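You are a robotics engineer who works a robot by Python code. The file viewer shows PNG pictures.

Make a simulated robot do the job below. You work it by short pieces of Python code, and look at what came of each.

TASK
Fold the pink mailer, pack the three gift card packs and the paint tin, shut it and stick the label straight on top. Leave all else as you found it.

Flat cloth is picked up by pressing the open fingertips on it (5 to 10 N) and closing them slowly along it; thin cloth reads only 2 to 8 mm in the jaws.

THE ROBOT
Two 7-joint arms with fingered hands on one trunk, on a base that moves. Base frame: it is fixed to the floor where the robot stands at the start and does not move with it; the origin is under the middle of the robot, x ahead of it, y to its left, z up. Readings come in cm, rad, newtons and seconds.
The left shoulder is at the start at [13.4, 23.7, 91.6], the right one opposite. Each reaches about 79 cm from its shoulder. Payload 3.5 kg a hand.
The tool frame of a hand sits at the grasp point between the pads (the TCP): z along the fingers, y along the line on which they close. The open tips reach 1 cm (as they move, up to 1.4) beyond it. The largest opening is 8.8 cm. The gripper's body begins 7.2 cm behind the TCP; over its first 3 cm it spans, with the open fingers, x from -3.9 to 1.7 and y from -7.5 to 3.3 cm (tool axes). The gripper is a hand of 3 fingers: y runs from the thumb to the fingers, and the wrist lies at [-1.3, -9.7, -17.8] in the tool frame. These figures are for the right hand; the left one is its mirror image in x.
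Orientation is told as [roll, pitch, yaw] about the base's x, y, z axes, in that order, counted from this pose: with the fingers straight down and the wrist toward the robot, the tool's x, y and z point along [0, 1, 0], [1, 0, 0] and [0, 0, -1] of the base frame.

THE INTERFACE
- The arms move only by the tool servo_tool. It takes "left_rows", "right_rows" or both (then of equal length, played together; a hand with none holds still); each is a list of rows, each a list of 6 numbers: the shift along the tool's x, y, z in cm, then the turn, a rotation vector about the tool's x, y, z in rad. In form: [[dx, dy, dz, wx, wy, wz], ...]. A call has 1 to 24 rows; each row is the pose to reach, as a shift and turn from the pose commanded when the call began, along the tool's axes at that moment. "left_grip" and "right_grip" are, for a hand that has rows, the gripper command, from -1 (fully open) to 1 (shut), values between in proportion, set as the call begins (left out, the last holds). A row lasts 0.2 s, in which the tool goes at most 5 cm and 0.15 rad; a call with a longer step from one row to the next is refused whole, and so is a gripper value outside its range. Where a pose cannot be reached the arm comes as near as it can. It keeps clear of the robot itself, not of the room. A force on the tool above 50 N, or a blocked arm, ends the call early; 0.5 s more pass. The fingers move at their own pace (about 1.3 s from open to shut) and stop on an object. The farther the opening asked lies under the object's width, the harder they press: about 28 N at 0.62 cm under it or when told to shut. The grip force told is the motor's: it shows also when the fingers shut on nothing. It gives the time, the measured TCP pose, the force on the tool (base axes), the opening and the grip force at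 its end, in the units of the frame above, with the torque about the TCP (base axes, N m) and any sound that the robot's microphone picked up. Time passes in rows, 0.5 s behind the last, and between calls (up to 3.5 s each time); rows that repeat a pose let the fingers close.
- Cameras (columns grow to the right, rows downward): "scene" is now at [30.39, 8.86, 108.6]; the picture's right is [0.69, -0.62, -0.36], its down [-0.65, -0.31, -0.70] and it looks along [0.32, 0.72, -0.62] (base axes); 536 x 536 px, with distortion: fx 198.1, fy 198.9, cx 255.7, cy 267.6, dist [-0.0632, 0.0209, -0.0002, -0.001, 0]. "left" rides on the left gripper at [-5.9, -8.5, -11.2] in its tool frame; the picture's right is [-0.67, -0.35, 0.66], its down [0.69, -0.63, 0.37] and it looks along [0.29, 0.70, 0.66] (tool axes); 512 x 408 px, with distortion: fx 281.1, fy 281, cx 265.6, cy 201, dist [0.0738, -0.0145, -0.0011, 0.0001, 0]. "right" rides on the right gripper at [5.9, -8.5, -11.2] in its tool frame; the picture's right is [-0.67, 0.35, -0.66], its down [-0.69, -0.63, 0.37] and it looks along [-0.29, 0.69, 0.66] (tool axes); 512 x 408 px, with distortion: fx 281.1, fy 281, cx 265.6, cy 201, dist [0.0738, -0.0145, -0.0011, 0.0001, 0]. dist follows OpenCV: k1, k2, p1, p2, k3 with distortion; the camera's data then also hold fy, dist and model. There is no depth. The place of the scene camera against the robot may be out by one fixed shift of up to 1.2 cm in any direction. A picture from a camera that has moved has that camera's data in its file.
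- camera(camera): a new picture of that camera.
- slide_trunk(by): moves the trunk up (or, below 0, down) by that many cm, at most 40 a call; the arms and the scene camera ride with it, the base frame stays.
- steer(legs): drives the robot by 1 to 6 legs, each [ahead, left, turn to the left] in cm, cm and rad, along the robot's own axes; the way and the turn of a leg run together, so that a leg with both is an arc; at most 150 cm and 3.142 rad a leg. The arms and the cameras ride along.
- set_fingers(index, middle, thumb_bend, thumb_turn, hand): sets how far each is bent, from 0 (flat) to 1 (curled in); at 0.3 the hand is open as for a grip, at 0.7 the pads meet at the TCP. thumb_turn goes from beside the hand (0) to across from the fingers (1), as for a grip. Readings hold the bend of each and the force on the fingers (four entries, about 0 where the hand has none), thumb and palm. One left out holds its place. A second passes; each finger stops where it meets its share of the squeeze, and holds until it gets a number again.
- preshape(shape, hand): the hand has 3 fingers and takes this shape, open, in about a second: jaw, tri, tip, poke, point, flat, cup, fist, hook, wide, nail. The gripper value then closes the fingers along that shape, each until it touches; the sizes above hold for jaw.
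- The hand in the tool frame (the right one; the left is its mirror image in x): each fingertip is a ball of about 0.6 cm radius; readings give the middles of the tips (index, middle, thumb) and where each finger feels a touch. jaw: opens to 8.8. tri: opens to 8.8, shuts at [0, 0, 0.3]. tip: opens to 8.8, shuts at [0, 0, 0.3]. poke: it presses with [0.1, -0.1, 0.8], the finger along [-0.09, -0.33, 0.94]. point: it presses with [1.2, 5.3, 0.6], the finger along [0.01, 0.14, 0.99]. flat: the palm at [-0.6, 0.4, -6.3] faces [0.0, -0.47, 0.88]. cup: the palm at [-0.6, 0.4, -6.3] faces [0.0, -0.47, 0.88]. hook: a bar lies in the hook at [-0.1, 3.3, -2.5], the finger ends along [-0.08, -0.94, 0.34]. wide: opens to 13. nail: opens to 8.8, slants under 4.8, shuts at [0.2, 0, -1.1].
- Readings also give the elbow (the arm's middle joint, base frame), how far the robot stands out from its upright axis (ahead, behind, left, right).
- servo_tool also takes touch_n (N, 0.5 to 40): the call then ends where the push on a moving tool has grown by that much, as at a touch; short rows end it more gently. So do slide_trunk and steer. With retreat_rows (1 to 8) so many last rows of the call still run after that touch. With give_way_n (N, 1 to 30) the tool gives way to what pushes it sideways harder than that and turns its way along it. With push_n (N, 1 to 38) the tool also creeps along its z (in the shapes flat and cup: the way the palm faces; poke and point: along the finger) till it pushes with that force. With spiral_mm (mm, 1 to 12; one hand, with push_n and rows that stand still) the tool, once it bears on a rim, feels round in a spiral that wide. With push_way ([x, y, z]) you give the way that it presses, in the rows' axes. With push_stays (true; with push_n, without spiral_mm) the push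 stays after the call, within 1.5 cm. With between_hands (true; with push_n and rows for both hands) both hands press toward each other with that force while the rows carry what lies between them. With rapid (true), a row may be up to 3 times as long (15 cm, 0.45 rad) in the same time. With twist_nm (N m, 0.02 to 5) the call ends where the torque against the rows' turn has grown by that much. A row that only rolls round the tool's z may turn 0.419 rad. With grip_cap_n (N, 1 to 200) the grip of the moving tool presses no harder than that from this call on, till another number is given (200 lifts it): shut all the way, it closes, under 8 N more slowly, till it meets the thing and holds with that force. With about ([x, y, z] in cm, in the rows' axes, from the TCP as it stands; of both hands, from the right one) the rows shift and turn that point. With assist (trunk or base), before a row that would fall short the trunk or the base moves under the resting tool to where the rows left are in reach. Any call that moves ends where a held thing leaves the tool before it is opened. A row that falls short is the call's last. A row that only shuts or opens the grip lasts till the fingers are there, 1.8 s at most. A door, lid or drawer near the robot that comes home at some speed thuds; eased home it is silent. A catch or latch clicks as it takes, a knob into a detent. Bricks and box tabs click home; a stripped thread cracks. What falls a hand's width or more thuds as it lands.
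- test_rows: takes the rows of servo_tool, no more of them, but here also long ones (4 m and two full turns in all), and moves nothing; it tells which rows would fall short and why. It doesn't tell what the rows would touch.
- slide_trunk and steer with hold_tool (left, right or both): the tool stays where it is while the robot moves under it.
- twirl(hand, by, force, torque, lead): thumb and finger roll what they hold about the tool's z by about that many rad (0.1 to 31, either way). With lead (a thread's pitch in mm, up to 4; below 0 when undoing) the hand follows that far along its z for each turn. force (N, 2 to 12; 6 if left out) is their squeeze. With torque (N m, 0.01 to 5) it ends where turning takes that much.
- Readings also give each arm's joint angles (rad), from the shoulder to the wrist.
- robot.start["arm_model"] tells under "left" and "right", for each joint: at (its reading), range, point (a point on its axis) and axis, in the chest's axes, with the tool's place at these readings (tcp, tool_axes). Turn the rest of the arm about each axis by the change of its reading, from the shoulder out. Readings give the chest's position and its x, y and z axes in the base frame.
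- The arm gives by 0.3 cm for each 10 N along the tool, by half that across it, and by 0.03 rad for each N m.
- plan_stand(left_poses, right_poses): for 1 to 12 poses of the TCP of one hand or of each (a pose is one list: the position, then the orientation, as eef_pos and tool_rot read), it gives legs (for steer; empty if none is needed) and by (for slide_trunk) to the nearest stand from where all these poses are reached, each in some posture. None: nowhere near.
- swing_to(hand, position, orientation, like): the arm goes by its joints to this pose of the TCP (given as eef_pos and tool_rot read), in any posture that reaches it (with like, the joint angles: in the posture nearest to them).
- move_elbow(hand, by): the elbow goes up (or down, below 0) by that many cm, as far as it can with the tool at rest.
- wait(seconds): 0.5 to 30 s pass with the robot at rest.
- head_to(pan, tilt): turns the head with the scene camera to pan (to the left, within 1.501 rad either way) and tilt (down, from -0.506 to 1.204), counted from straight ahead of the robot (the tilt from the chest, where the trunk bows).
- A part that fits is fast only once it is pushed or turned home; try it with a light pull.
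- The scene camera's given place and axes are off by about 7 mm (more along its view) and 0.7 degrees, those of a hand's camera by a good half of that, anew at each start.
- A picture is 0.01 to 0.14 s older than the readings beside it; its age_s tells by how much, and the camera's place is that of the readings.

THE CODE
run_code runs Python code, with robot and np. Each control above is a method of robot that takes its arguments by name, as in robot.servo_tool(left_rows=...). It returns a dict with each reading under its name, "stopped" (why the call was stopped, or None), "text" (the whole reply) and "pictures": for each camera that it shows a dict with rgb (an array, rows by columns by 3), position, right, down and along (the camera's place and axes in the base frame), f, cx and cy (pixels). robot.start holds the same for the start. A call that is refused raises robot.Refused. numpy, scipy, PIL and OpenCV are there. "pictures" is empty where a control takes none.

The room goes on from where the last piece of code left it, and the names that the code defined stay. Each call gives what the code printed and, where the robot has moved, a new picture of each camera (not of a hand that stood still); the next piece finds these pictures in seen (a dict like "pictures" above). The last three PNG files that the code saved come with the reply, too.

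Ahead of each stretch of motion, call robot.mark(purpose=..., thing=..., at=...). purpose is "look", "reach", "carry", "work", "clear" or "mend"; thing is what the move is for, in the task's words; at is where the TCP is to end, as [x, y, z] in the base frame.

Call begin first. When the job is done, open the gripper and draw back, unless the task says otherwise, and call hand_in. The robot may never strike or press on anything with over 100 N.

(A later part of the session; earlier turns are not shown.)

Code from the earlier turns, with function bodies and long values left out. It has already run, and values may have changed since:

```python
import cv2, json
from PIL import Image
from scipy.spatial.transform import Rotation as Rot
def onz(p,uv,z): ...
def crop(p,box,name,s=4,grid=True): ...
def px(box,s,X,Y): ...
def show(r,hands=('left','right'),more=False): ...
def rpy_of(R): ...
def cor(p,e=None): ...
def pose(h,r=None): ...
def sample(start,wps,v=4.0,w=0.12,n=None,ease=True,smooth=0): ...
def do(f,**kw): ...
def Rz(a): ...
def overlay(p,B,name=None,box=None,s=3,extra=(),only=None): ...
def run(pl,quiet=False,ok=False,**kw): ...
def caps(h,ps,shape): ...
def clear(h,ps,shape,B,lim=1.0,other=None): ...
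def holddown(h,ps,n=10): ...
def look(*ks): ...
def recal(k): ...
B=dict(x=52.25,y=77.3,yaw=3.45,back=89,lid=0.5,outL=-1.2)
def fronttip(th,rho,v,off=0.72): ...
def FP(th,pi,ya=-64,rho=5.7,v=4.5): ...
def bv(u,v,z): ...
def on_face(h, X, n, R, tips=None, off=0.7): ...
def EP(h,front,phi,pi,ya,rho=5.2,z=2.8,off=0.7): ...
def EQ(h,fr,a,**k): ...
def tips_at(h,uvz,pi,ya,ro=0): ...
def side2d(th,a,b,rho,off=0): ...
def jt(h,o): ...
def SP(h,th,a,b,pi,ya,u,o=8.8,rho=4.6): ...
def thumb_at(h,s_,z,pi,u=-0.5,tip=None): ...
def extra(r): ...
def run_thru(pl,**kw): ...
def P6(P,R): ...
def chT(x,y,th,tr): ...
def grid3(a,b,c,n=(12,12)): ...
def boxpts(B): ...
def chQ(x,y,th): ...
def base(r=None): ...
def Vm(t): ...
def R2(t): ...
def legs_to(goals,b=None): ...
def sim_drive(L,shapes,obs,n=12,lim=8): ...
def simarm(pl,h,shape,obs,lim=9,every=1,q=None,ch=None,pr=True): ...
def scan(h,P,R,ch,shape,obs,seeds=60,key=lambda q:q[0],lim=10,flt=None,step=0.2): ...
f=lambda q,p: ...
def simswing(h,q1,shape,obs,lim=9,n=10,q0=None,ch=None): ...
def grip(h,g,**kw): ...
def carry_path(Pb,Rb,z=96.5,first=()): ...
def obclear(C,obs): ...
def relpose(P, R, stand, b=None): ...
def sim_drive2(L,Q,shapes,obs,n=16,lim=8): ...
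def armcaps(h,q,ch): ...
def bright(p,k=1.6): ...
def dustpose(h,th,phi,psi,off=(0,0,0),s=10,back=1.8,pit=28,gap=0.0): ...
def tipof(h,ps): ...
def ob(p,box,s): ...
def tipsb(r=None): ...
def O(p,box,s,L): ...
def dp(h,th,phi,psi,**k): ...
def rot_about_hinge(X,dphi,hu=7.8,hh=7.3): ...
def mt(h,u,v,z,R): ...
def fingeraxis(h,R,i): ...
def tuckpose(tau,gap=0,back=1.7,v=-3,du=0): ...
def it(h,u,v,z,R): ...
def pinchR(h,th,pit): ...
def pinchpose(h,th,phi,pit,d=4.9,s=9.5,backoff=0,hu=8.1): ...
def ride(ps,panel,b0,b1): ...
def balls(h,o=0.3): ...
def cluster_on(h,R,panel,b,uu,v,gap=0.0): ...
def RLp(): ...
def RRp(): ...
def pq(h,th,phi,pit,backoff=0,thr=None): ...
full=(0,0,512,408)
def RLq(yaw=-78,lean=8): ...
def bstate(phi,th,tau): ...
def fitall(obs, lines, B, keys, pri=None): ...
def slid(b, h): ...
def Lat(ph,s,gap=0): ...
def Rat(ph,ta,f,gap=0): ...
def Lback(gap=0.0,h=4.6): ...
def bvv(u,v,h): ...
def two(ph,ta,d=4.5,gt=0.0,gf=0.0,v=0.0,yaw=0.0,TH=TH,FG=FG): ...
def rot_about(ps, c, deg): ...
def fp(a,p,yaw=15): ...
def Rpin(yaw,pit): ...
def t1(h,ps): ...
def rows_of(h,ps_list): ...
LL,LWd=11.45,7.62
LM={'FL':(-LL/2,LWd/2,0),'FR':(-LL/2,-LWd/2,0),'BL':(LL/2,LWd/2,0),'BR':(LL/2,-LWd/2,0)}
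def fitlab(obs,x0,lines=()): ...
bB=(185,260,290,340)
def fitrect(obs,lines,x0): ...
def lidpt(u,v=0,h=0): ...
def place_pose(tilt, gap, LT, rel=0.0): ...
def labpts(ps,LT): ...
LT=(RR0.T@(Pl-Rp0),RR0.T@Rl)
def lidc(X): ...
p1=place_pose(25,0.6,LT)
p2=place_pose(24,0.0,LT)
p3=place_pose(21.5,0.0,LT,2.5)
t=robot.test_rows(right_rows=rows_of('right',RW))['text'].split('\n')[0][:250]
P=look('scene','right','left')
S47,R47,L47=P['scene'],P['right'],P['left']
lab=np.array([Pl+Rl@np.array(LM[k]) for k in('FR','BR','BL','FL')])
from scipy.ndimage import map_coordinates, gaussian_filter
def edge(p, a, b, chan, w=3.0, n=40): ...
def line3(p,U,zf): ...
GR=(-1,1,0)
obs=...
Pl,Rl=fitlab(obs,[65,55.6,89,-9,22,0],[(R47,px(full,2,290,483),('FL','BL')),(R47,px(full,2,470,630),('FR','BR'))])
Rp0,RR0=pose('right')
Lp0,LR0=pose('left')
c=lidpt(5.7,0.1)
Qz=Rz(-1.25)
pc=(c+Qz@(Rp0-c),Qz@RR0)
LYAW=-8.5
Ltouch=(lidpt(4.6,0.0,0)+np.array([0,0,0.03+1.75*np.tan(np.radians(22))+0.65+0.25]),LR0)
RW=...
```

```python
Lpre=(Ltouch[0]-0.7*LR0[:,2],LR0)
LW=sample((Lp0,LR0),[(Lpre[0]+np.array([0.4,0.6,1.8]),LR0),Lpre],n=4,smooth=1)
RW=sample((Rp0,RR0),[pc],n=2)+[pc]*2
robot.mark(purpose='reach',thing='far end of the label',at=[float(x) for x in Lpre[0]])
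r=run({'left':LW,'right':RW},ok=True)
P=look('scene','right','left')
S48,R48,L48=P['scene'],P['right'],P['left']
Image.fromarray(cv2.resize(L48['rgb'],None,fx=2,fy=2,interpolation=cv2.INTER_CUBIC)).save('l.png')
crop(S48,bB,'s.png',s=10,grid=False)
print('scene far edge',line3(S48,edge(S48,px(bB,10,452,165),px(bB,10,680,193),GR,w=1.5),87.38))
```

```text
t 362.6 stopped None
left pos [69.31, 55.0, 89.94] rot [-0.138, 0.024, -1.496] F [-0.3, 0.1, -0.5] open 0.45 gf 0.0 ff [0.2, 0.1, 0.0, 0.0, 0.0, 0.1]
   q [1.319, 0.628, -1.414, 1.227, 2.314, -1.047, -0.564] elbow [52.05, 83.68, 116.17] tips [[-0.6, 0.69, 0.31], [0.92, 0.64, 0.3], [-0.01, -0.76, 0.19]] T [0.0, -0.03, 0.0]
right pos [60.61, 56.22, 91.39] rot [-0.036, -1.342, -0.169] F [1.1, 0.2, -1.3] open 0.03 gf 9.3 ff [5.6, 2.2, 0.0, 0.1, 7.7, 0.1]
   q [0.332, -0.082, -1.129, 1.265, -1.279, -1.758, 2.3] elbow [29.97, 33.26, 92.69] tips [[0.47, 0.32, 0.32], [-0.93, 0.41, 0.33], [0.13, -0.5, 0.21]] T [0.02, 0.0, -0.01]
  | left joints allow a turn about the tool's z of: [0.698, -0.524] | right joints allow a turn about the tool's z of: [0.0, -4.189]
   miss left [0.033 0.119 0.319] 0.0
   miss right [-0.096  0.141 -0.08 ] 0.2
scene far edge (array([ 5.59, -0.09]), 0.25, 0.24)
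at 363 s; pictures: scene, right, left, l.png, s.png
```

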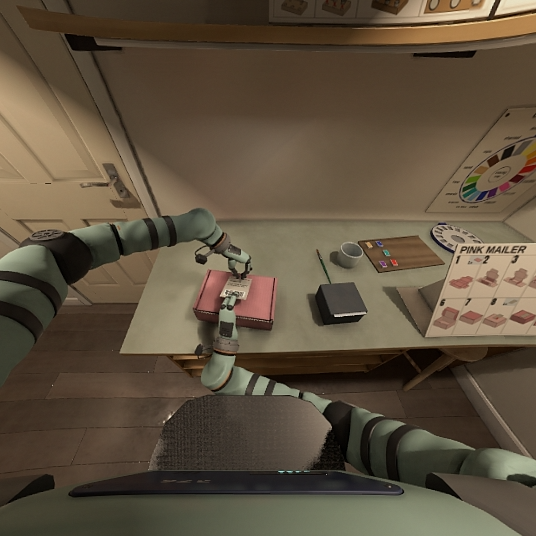

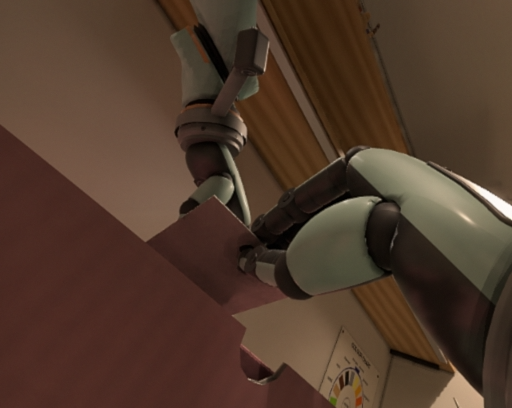

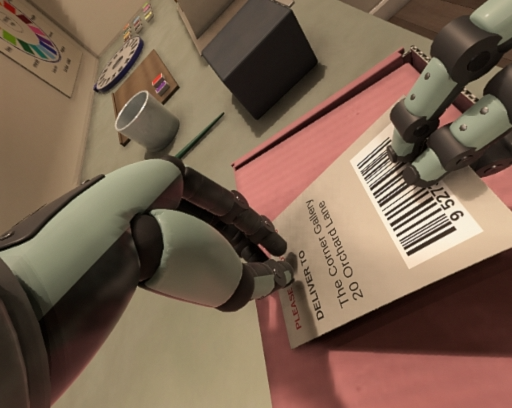

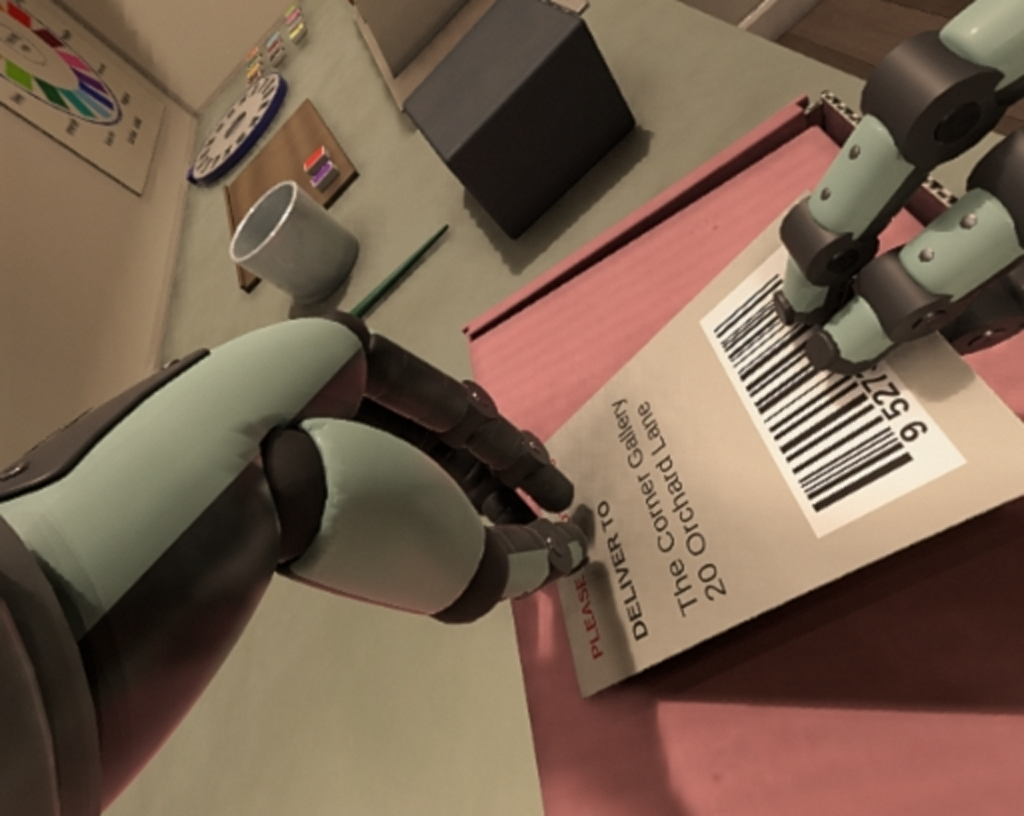

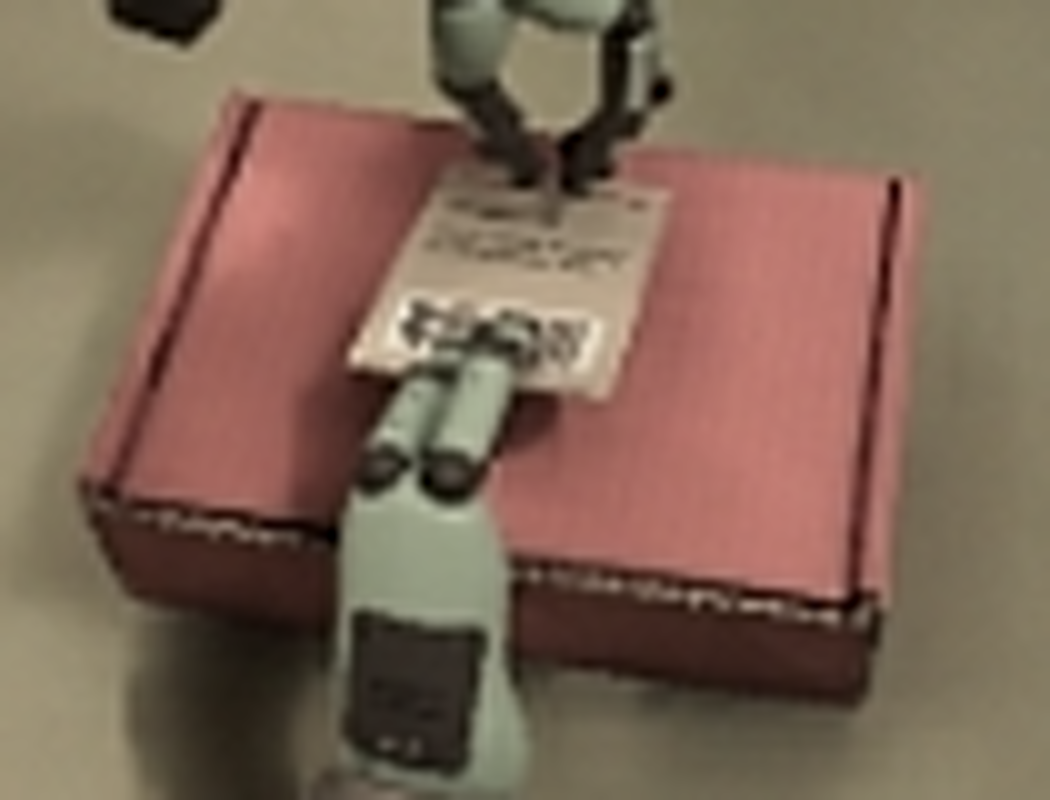

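```python
print('label far edge',line3(L48,edge(L48,px(full,2,559,594),px(full,2,583,696),GR,w=2),87.38))
U=np.vstack([edge(L48,px(full,2,512,606),px(full,2,543,812),GR),edge(L48,px(full,2,471,343),px(full,2,476,378),GR,n=8)])
print('hinge',line3(L48,U,87.38))
robot.mark(purpose='work',thing='far end of the label',at=[float(x) for x in Ltouch[0]])
r=do('servo_tool',left_rows=[[0,0,0.4,0,0,0],[0,0,0.7,0,0,0]]+[[0,0,0.7,0,0,0]]*3,push_n=3.5,push_stays=True);show(r,more=True)
print(np.round(lidc(pose('left')[0]),2),r['left_touch'])
P=look('scene','right','left')
S49,R49,L49=P['scene'],P['right'],P['left']
Image.fromarray(cv2.resize(L49['rgb'],None,fx=2,fy=2,interpolation=cv2.INTER_CUBIC)).save('l.png')
```

```text
label far edge (array([6.08, 2.63]), 0.31, 0.005)
hinge (array([7.78, 1.48]), 0.13, 0.011)
t 363.9 stopped None
left pos [69.19, 54.96, 89.22] rot [-0.138, 0.024, -1.496] F [1.1, 0.1, 6.3] open 0.3 gf 0.0 ff [0.0, 0.0, 0.0, 0.0, 5.3, 0.0]
   q [1.309, 0.618, -1.41, 1.215, 2.307, -1.045, -0.572] elbow [52.04, 83.5, 115.5] tips [[-0.6, 0.69, 0.31], [0.92, 0.64, 0.3], [0.03, -0.78, 0.24]] T [0.06, 0.03, -0.03]
right pos [60.58, 56.23, 91.39] rot [-0.036, -1.342, -0.169] F [0.0, -0.2, -0.7] open 0.03 gf 8.9 ff [4.9, 1.8, 0.1, 0.0, 7.7, 0.0]
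   q [0.332, -0.082, -1.129, 1.265, -1.279, -1.758, 2.302] elbow [29.97, 33.26, 92.69] tips [[0.47, 0.32, 0.32], [-0.93, 0.41, 0.33], [0.13, -0.5, 0.21]] T [0.02, 0.03, 0.02]
  | left joints allow a turn about the tool's z of: [0.698, -0.524]
[4.6  0.07 2.05] [None, None, [-0.27, -0.98, 1.05]]
at 364 s; pictures: scene, left, l.png
```

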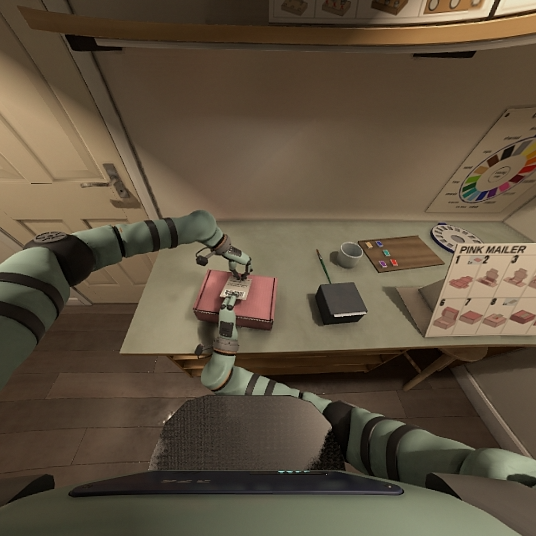

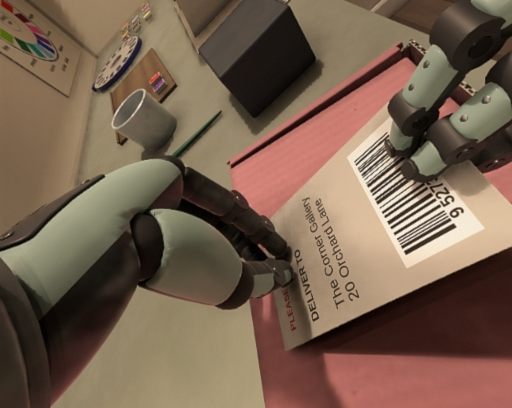

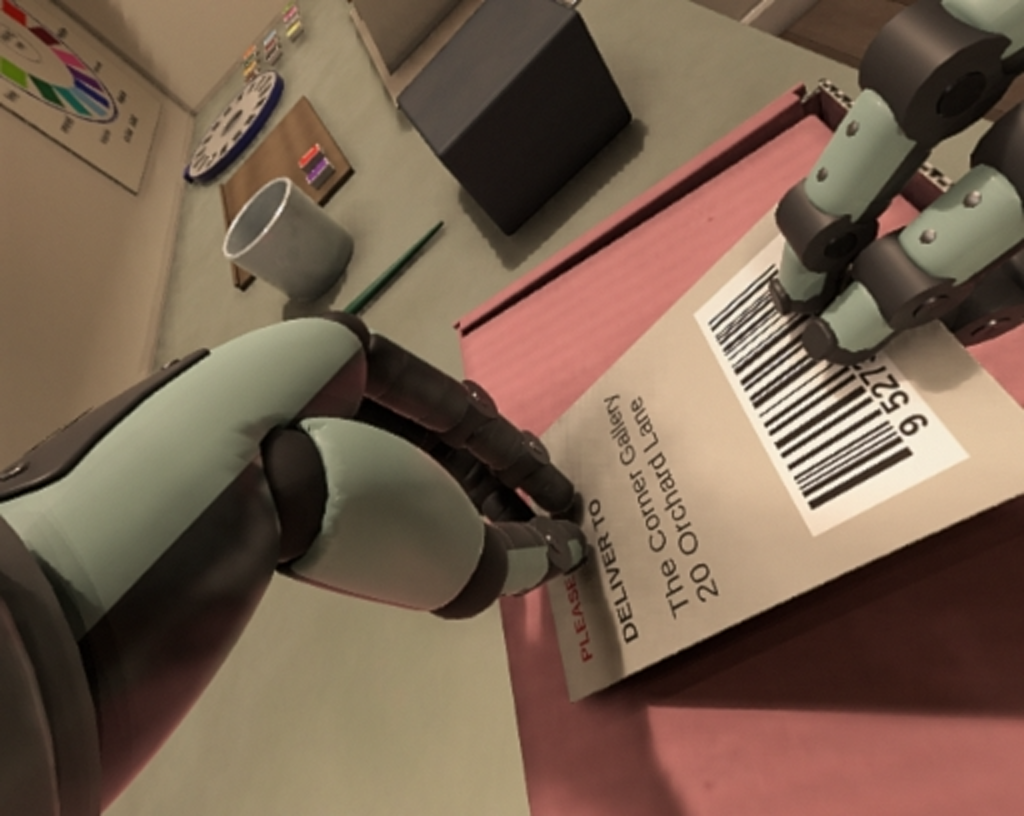

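```python
Rp0,RR0=pose('right')
pth=[(0,0,0),(-0.3,0,0),(-1.0,0,0),(-2.0,0,0),(-3.3,0,0.1),(-4.4,-0.5,0.6),(-5,-2.5,1.8),(-5,-5.5,3.2),(-5,-8,4)]
RW=[(Rp0+Rz(LYAW)@np.array(o),RR0) for o in pth]
t=robot.test_rows(right_rows=rows_of('right',RW))['text'].split('\n')[0][:250];print(t)
assert 'every row' in t
robot.mark(purpose='clear',thing='label',at=[float(x) for x in RW[-1][0]])
r=run({'right':RW},ok=True,right_grip=0.65);show(r,('left',),True)
print(np.round(lidc(pose('left')[0]),2),r['left_touch'])
P=look('scene','right','left')
S50,R50,L50=P['scene'],P['right'],P['left']
Image.fromarray(cv2.resize(L50['rgb'],None,fx=2,fy=2,interpolation=cv2.INTER_CUBIC)).save('l.png')
tgt=np.array([lidpt(a*LL/2,b_*LWd/2) for a,b_ in((-1,-1),(1,-1),(1,1),(-1,1))])
overlay(S50,B,'s.png',box=bB,s=10,only=['lid'],extra=[tgt])
```

```text
every row is in reach
t 367.1 stopped None
right pos [54.43, 49.03, 95.34] rot [-0.034, -1.343, -0.175] F [0.0, 0.5, 0.0] open 1.58 gf 0.1 ff [0.0, 0.0, 0.1, 0.1, 0.1, 0.0]
   q [0.297, 0.241, -1.321, 1.778, -1.089, -1.948, 2.164] elbow [29.54, 23.56, 92.35] tips [[0.45, 1.3, 0.38], [-0.96, 1.35, 0.45], [0.05, -1.46, 0.18]] T [0.0, 0.02, 0.0]
  | right joints allow a turn about the tool's z of: [0.698, -4.538]
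   miss right [-0.022 -0.027 -0.05 ] 0.2
t 367.1 stopped None
left pos [69.05, 54.92, 88.76] rot [-0.136, 0.022, -1.496] F [0.4, -1.7, 3.1] open 0.35 gf 0.1 ff [0.0, 3.8, 0.1, 0.1, 0.0, 0.1]
   q [1.297, 0.613, -1.408, 1.21, 2.297, -1.037, -0.581] elbow [52.21, 83.44, 115.56] tips [[-0.6, 0.69, 0.31], [0.92, 0.64, 0.3], [0.03, -0.78, 0.24]] T [-0.03, -0.03, -0.02]
  | right joints allow a turn about the tool's z of: [0.698, -4.538]
[4.47 0.01 1.59] [None, [1.31, 0.47, 0.95], None]
at 367 s; pictures: scene, right, left, l.png, s.png
```

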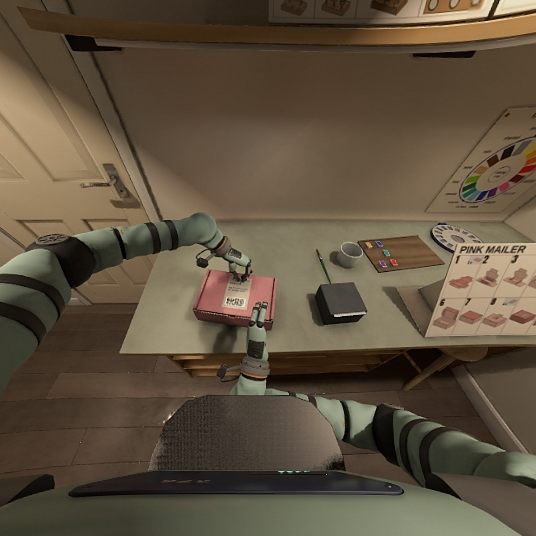

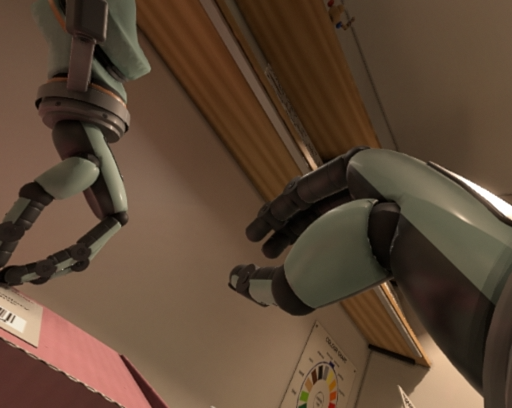

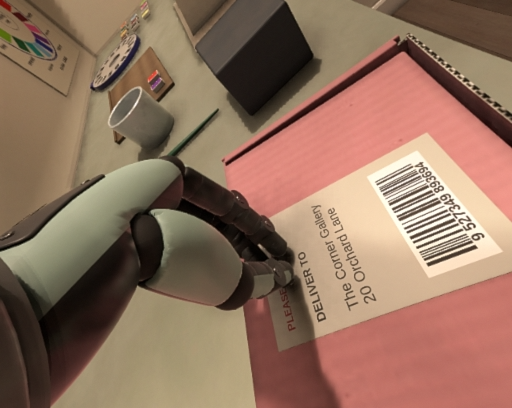

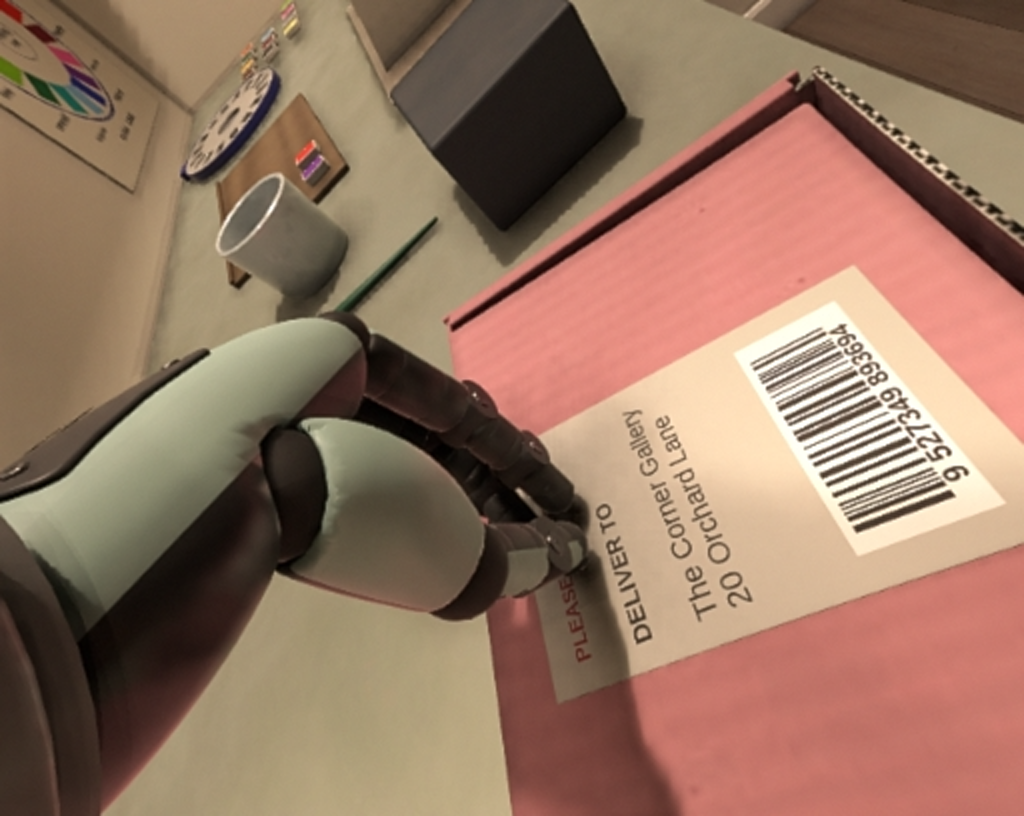

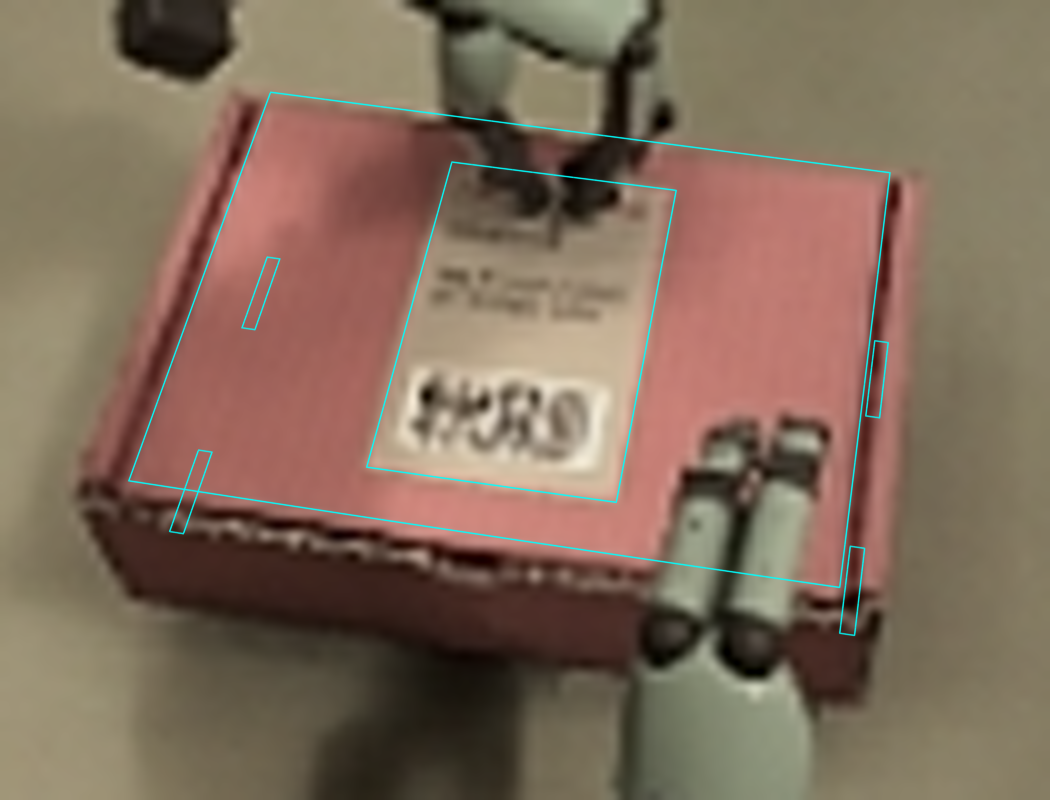

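```python
Lp0,LR0=pose('left')
hc=1.59-4.47*np.tan(np.radians(1.5))
LW=[(lidpt(4.0,0,hc+0.9),LR0),(lidpt(1.8,0.2,hc+1.3),LR0),(lidpt(-0.4,0.4,hc+1.0),LR0),(lidpt(-1.0,0.4,hc+0.35),LR0)]
robot.mark(purpose='work',thing='label',at=[float(x) for x in lidpt(-1.0,0.4,hc)])
r=run({'left':LW},ok=True)
r=do('servo_tool',left_rows=[[0,0,0.3,0,0,0],[0,0,0.5,0,0,0]]+[[0,0,0.5,0,0,0]]*5,push_n=10);show(r,('left',),more=True)
print(np.round(lidc(pose('left')[0]),2),r['left_touch'])
P=look('scene','left')
S51,L51=P['scene'],P['left']
Image.fromarray(cv2.resize(L51['rgb'],None,fx=2,fy=2,interpolation=cv2.INTER_CUBIC)).save('l.png')
overlay(S51,B,'s.png',box=bB,s=10,only=['lid'],extra=[tgt])
print(r['text'][:400])
```

```text
t 368.4 stopped None
left pos [63.67, 56.08, 88.63] rot [-0.132, 0.025, -1.494] F [0.3, -0.5, -0.2] open 0.37 gf 0.0 ff [0.0, 0.0, 0.0, 0.0, 0.0, 0.0]
   q [1.276, 0.761, -1.459, 1.531, 2.14, -0.895, -0.436] elbow [50.62, 87.65, 116.27] tips [[-0.6, 0.69, 0.31], [0.88, 0.82, 0.22], [0.03, -0.78, 0.24]] T [0.03, -0.01, -0.01]
  | left joints allow a turn about the tool's z of: [3.84, -0.349]
   miss left [-0.03  -0.033 -0.337] 0.3
t 370.3 stopped None
left pos [63.49, 55.85, 88.51] rot [-0.129, 0.021, -1.497] F [-0.4, -1.3, 12.4] open 0.29 gf 0.0 ff [0.1, 12.3, 0.0, 0.1, 0.0, 0.0]
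   q [1.265, 0.756, -1.456, 1.525, 2.133, -0.89, -0.445] elbow [50.85, 87.52, 115.96] tips [[-0.6, 0.69, 0.31], [0.88, 0.62, 0.35], [0.03, -0.78, 0.24]] T [-0.02, -0.15, -0.01]
  | left joints allow a turn about the tool's z of: [3.84, -0.349]
[-1.17  0.11  1.34] [None, [1.31, 0.45, 0.94], None]
t: 370.3
left_eef_pos: [63.49, 55.85, 88.51]
left_tool_rot: [-0.129, 0.021, -1.497]
left_force: [-0.4, -1.3, 12.4]
left_mean force: [-0.05, -2.5, 12.07]
left_wrist_torque: [-0.02, -0.15, -0.01]
left_opening: 0.29
left_grasp_force: 0.0
left_shape: jaw
left_bend: [0.69, 0.7, 0.69, 1.0]
left_finger forces: [0.1, 12.3, 0.0, 0.1, 0.0, 0.0]
left_fingertips: [[-0.6, 0.69, 0.31], [0.88, 0.62, 0.35], [0.03
at 370 s; pictures: scene, left, l.png, s.png
```

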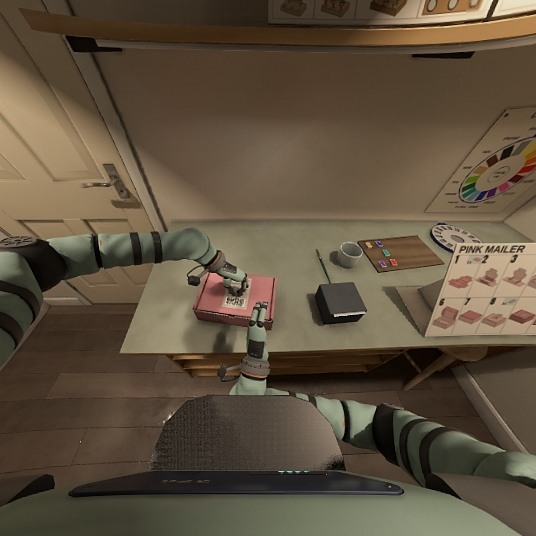

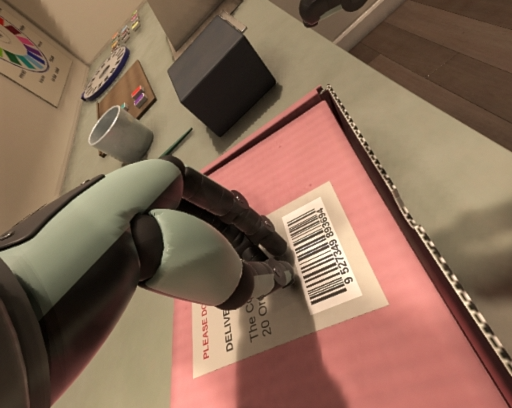

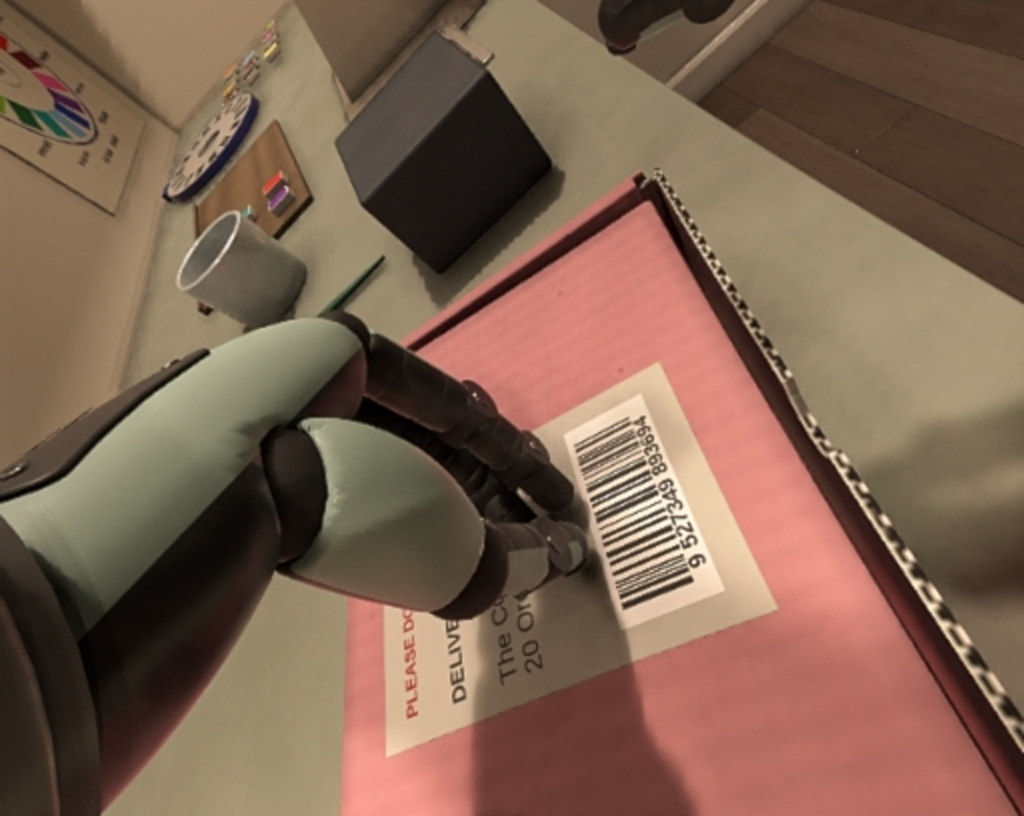

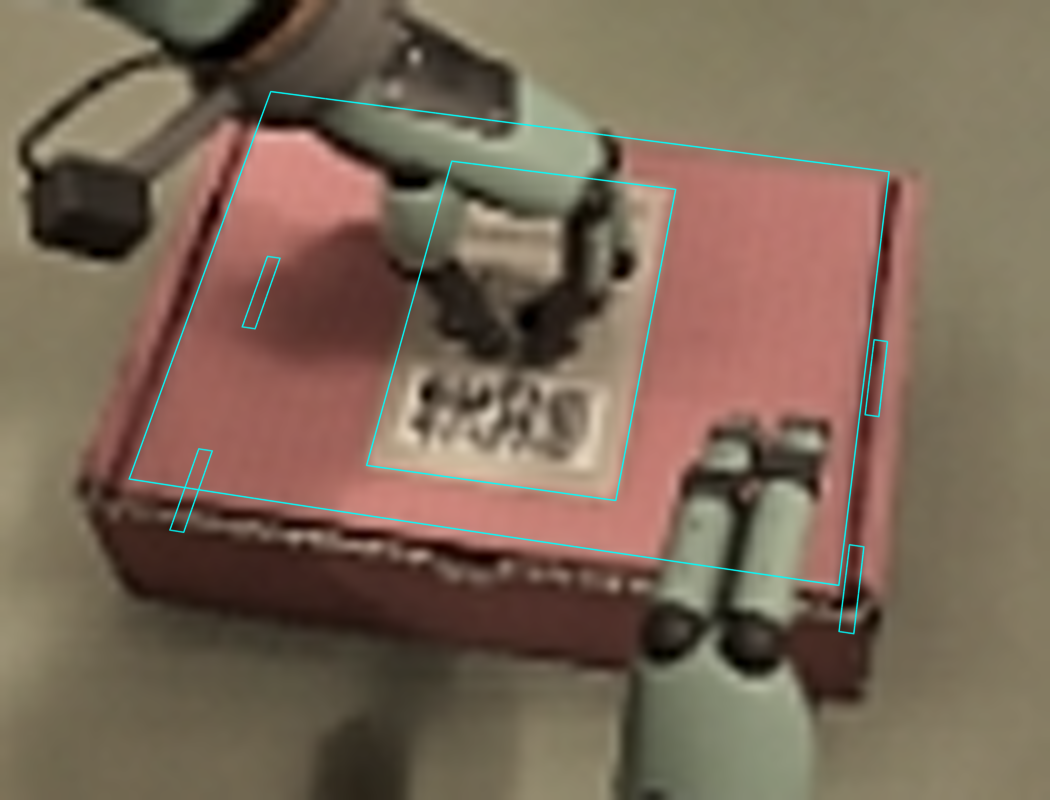

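```python
def rub(pts,force):
    P_,R_=pose('left');c0=lidc(P_)
    ps=[(lidpt(c0[0]+du,c0[1]+dv,c0[2]-c0[0]*np.tan(np.radians(1.5))),R_) for du,dv in pts]
    rows=rows_of('left',ps)
    for rw in rows: rw[3:]=[0,0,0]
    robot.mark(purpose='work',thing='label',at=[float(x) for x in ps[-1][0]])
    r=do('servo_tool',left_rows=rows,push_n=force);show(r,('left',),more=True);return r
r=rub([(0,-0.3),(-0.2,-0.9),(-0.5,-1.6),(-1.0,-2.2)],7)
print(np.round(lidc(pose('left')[0]),2),r['left_touch'])
P=look('scene','left')
S52,L52=P['scene'],P['left']
overlay(L52,B,'l.png',s=2,only=['lid'],extra=[tgt])
overlay(S52,B,'s.png',box=bB,s=10,only=['lid'],extra=[tgt])
```

```text
t 371.5 stopped None
left pos [62.29, 54.13, 88.6] rot [-0.129, 0.023, -1.494] F [2.2, 2.5, 7.5] open 0.3 gf 0.1 ff [0.1, 7.6, 0.1, 0.1, 0.0, 0.1]
   q [1.29, 0.731, -1.482, 1.567, 2.068, -0.85, -0.36] elbow [51.17, 86.84, 116.45] tips [[-0.6, 0.69, 0.31], [0.86, 0.81, 0.33], [0.03, -0.78, 0.24]] T [0.0, -0.12, 0.04]
  | left joints allow a turn about the tool's z of: [3.84, -0.349]
[-2.1  -1.77  1.43] [None, [1.23, 0.6, 0.96], None]
at 372 s; pictures: scene, left, l.png, s.png
```

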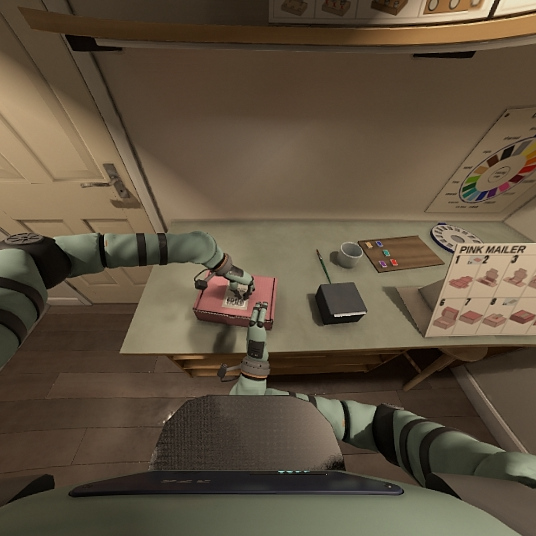

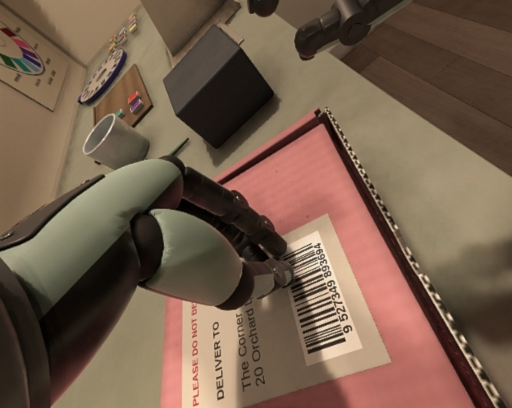

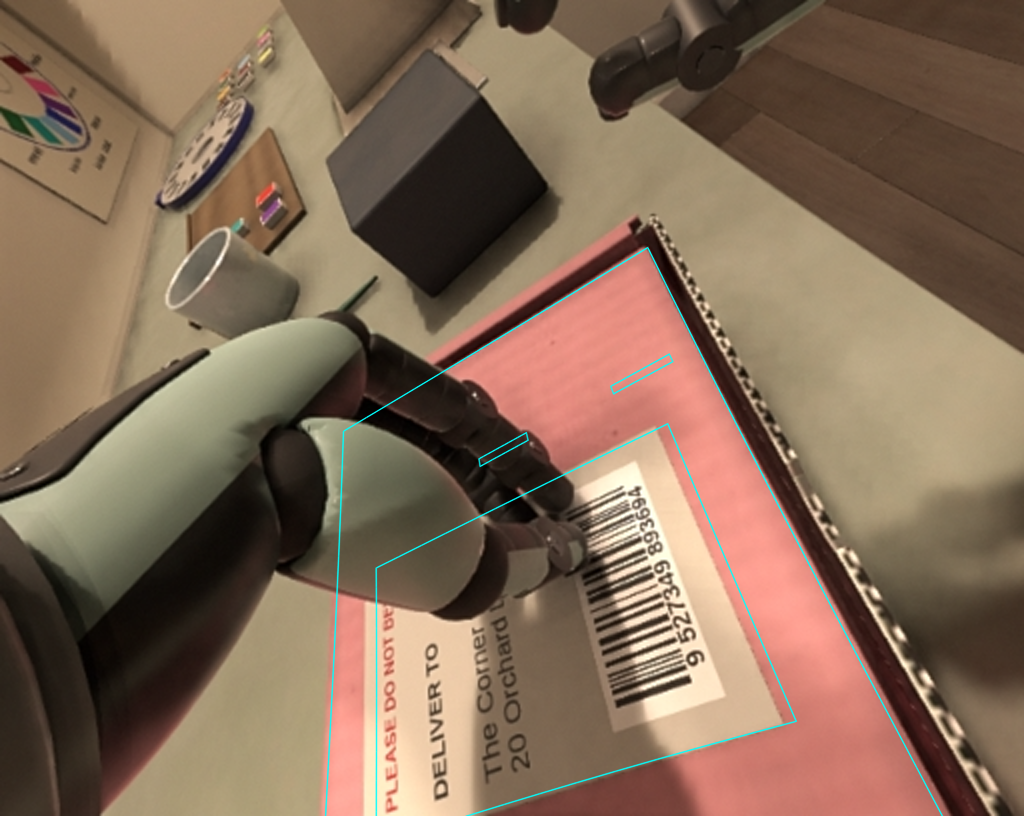

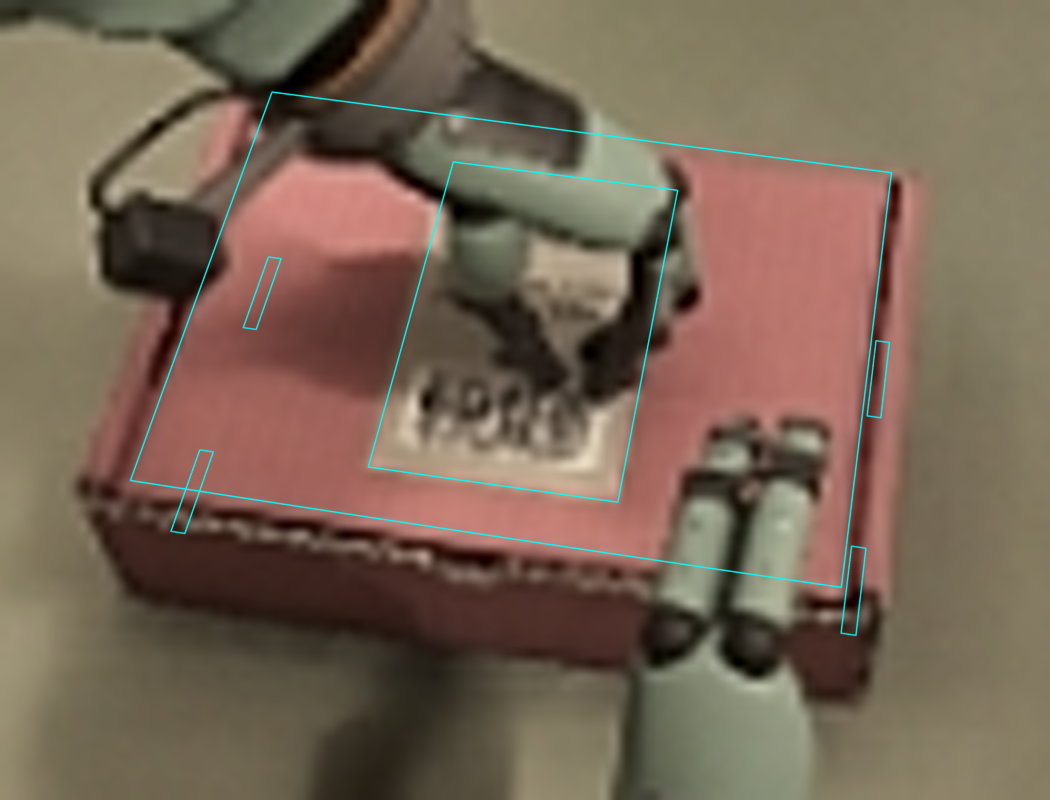

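```python
P_,R_=pose('left');c0=lidc(P_)
con=np.array([-0.75,-2.1])
loop=[(-1.6,-2.2),(-3.0,-2.3),(-4.1,-1.9),(-4.3,0.0),(-4.1,1.9),(-2.6,2.3),(0,2.3),(2.6,2.3),(4.1,1.9),(4.3,0),(4.1,-1.9),(2.8,-2.3),(1.8,-2.3)]
pts=[tuple(np.array(p)-con) for p in loop]
oth=caps('right',pose('right'),1.6)
ps=[(lidpt(c0[0]+du,c0[1]+dv,c0[2]-c0[0]*np.tan(np.radians(1.5))),R_) for du,dv in pts]
bad=[[c for c in clear('left',p,0.4,B,1.0,other=oth) if c[1].startswith('other')] for p in ps];print(bad)
t=robot.test_rows(left_rows=rows_of('left',ps))['text'].split('\n')[0][:250];print(t)
assert 'every row' in t and not any(c[2]<1.2 for b_ in bad for c in b_)
r=rub(pts,7)
print(np.round(lidc(pose('left')[0]),2),r['left_touch'])
P=look('scene','left')
S53,L53=P['scene'],P['left']
overlay(L53,B,'l.png',s=2,only=['lid'],extra=[tgt])
overlay(S53,B,'s.png',box=bB,s=10,only=['lid'],extra=[tgt])
```

```text
[[], [], [], [], [], [], [], [], [], [], [], [], []]
every row is in reach
t 374.6 stopped None
left pos [64.9, 53.41, 88.63] rot [-0.129, 0.023, -1.494] F [2.7, 0.8, 7.5] open 0.39 gf 0.0 ff [0.0, 7.1, 0.0, 0.0, 0.0, 0.0]
   q [1.278, 0.668, -1.424, 1.435, 2.128, -0.93, -0.415] elbow [51.66, 84.7, 115.2] tips [[-0.6, 0.69, 0.31], [0.82, 0.94, 0.39], [-0.05, -0.7, 0.15]] T [-0.06, -0.15, 0.0]
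  | left joints allow a turn about the tool's z of: [1.222, -0.349]
[ 0.59 -2.1   1.46] [None, [1.31, 0.73, 1.01], None]
at 375 s; pictures: scene, left, l.png, s.png
```

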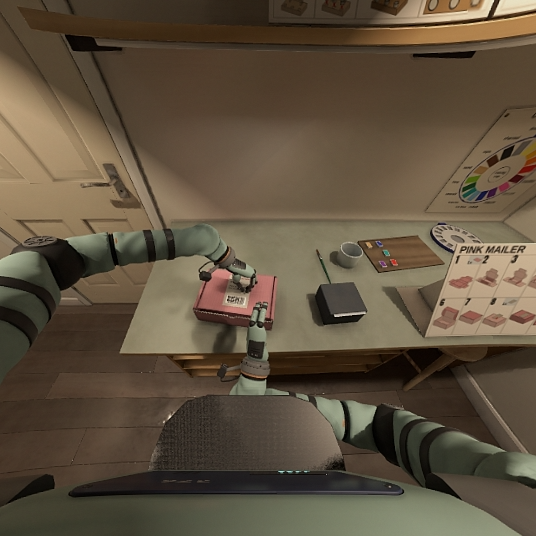

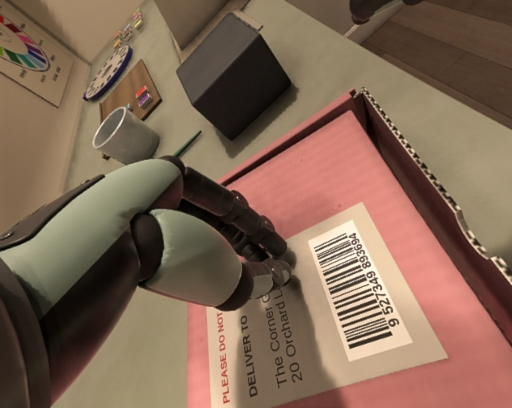

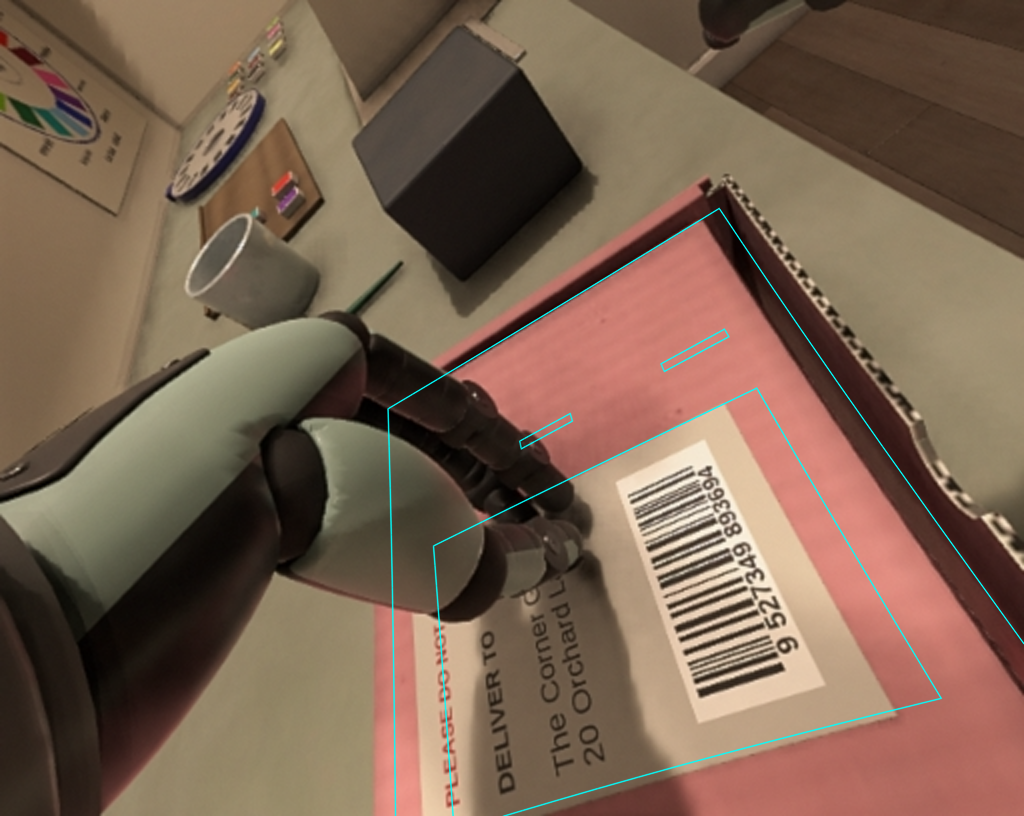

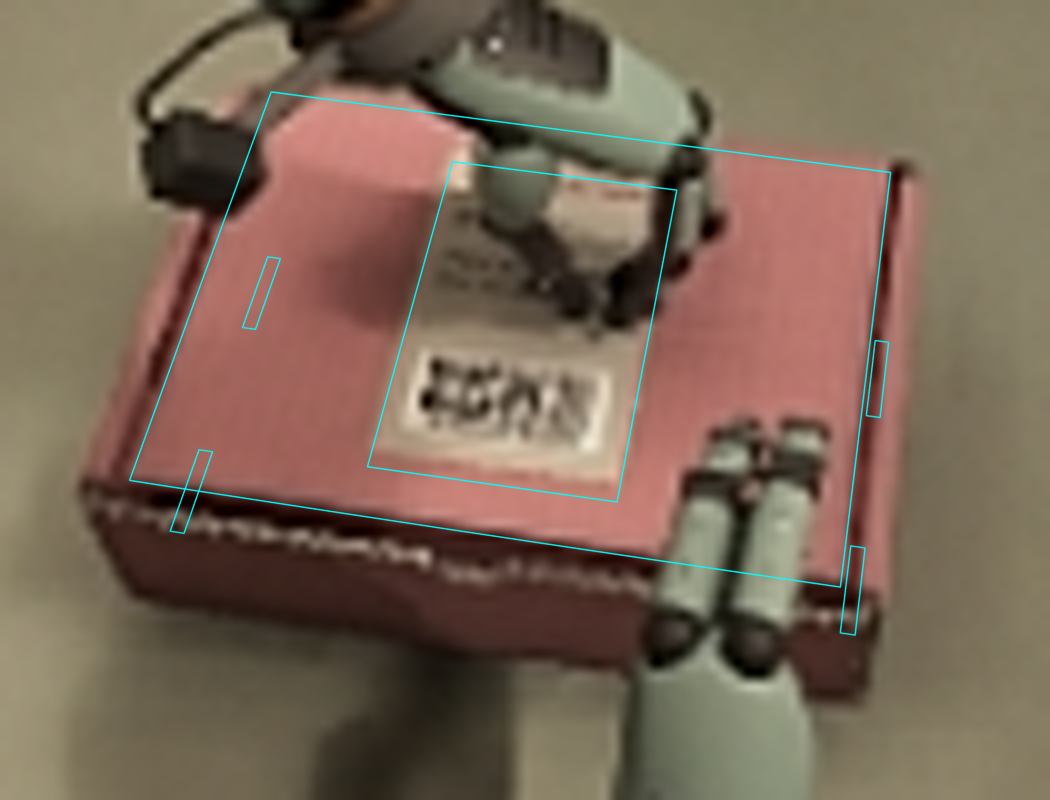

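```python
P_,R_=pose('left')
LW=[(lidpt(1.0,-1.9,hc+0.8),R_),(lidpt(3.0,-0.8,hc+1.2),R_),(lidpt(4.6,0.2,hc+0.9),R_),(lidpt(4.9,0.3,hc+0.55),R_)]
robot.mark(purpose='mend',thing='mailer lid',at=[float(x) for x in LW[-1][0]])
r=run({'left':LW},ok=True)
P=look('scene','left','right')
S54,L54,R54=P['scene'],P['left'],P['right']
overlay(L54,B,'l.png',s=2,only=['lid','front'],extra=[tgt])
overlay(S54,B,'s.png',box=bB,s=10,only=['lid','front'],extra=[tgt])
Image.fromarray(cv2.resize(R54['rgb'],None,fx=2,fy=2,interpolation=cv2.INTER_CUBIC)).save('r.png')
```

```text
t 376.6 stopped None
left pos [69.45, 55.24, 89.07] rot [-0.135, 0.024, -1.496] F [0.3, 0.1, 0.0] open 0.2 gf 0.0 ff [0.0, 0.0, 0.1, 0.1, 0.0, 0.0]
   q [1.271, 0.611, -1.347, 1.197, 2.267, -1.091, -0.559] elbow [51.99, 83.67, 114.92] tips [[-0.6, 0.69, 0.31], [0.86, 0.83, 0.39], [0.02, -0.8, 0.28]] T [-0.01, -0.02, -0.02]
  | left joints allow a turn about the tool's z of: [0.698, -0.524]
   miss left [-0.071  0.098 -0.251] 0.4
at 377 s; pictures: scene, left, l.png, s.png, r.png
```

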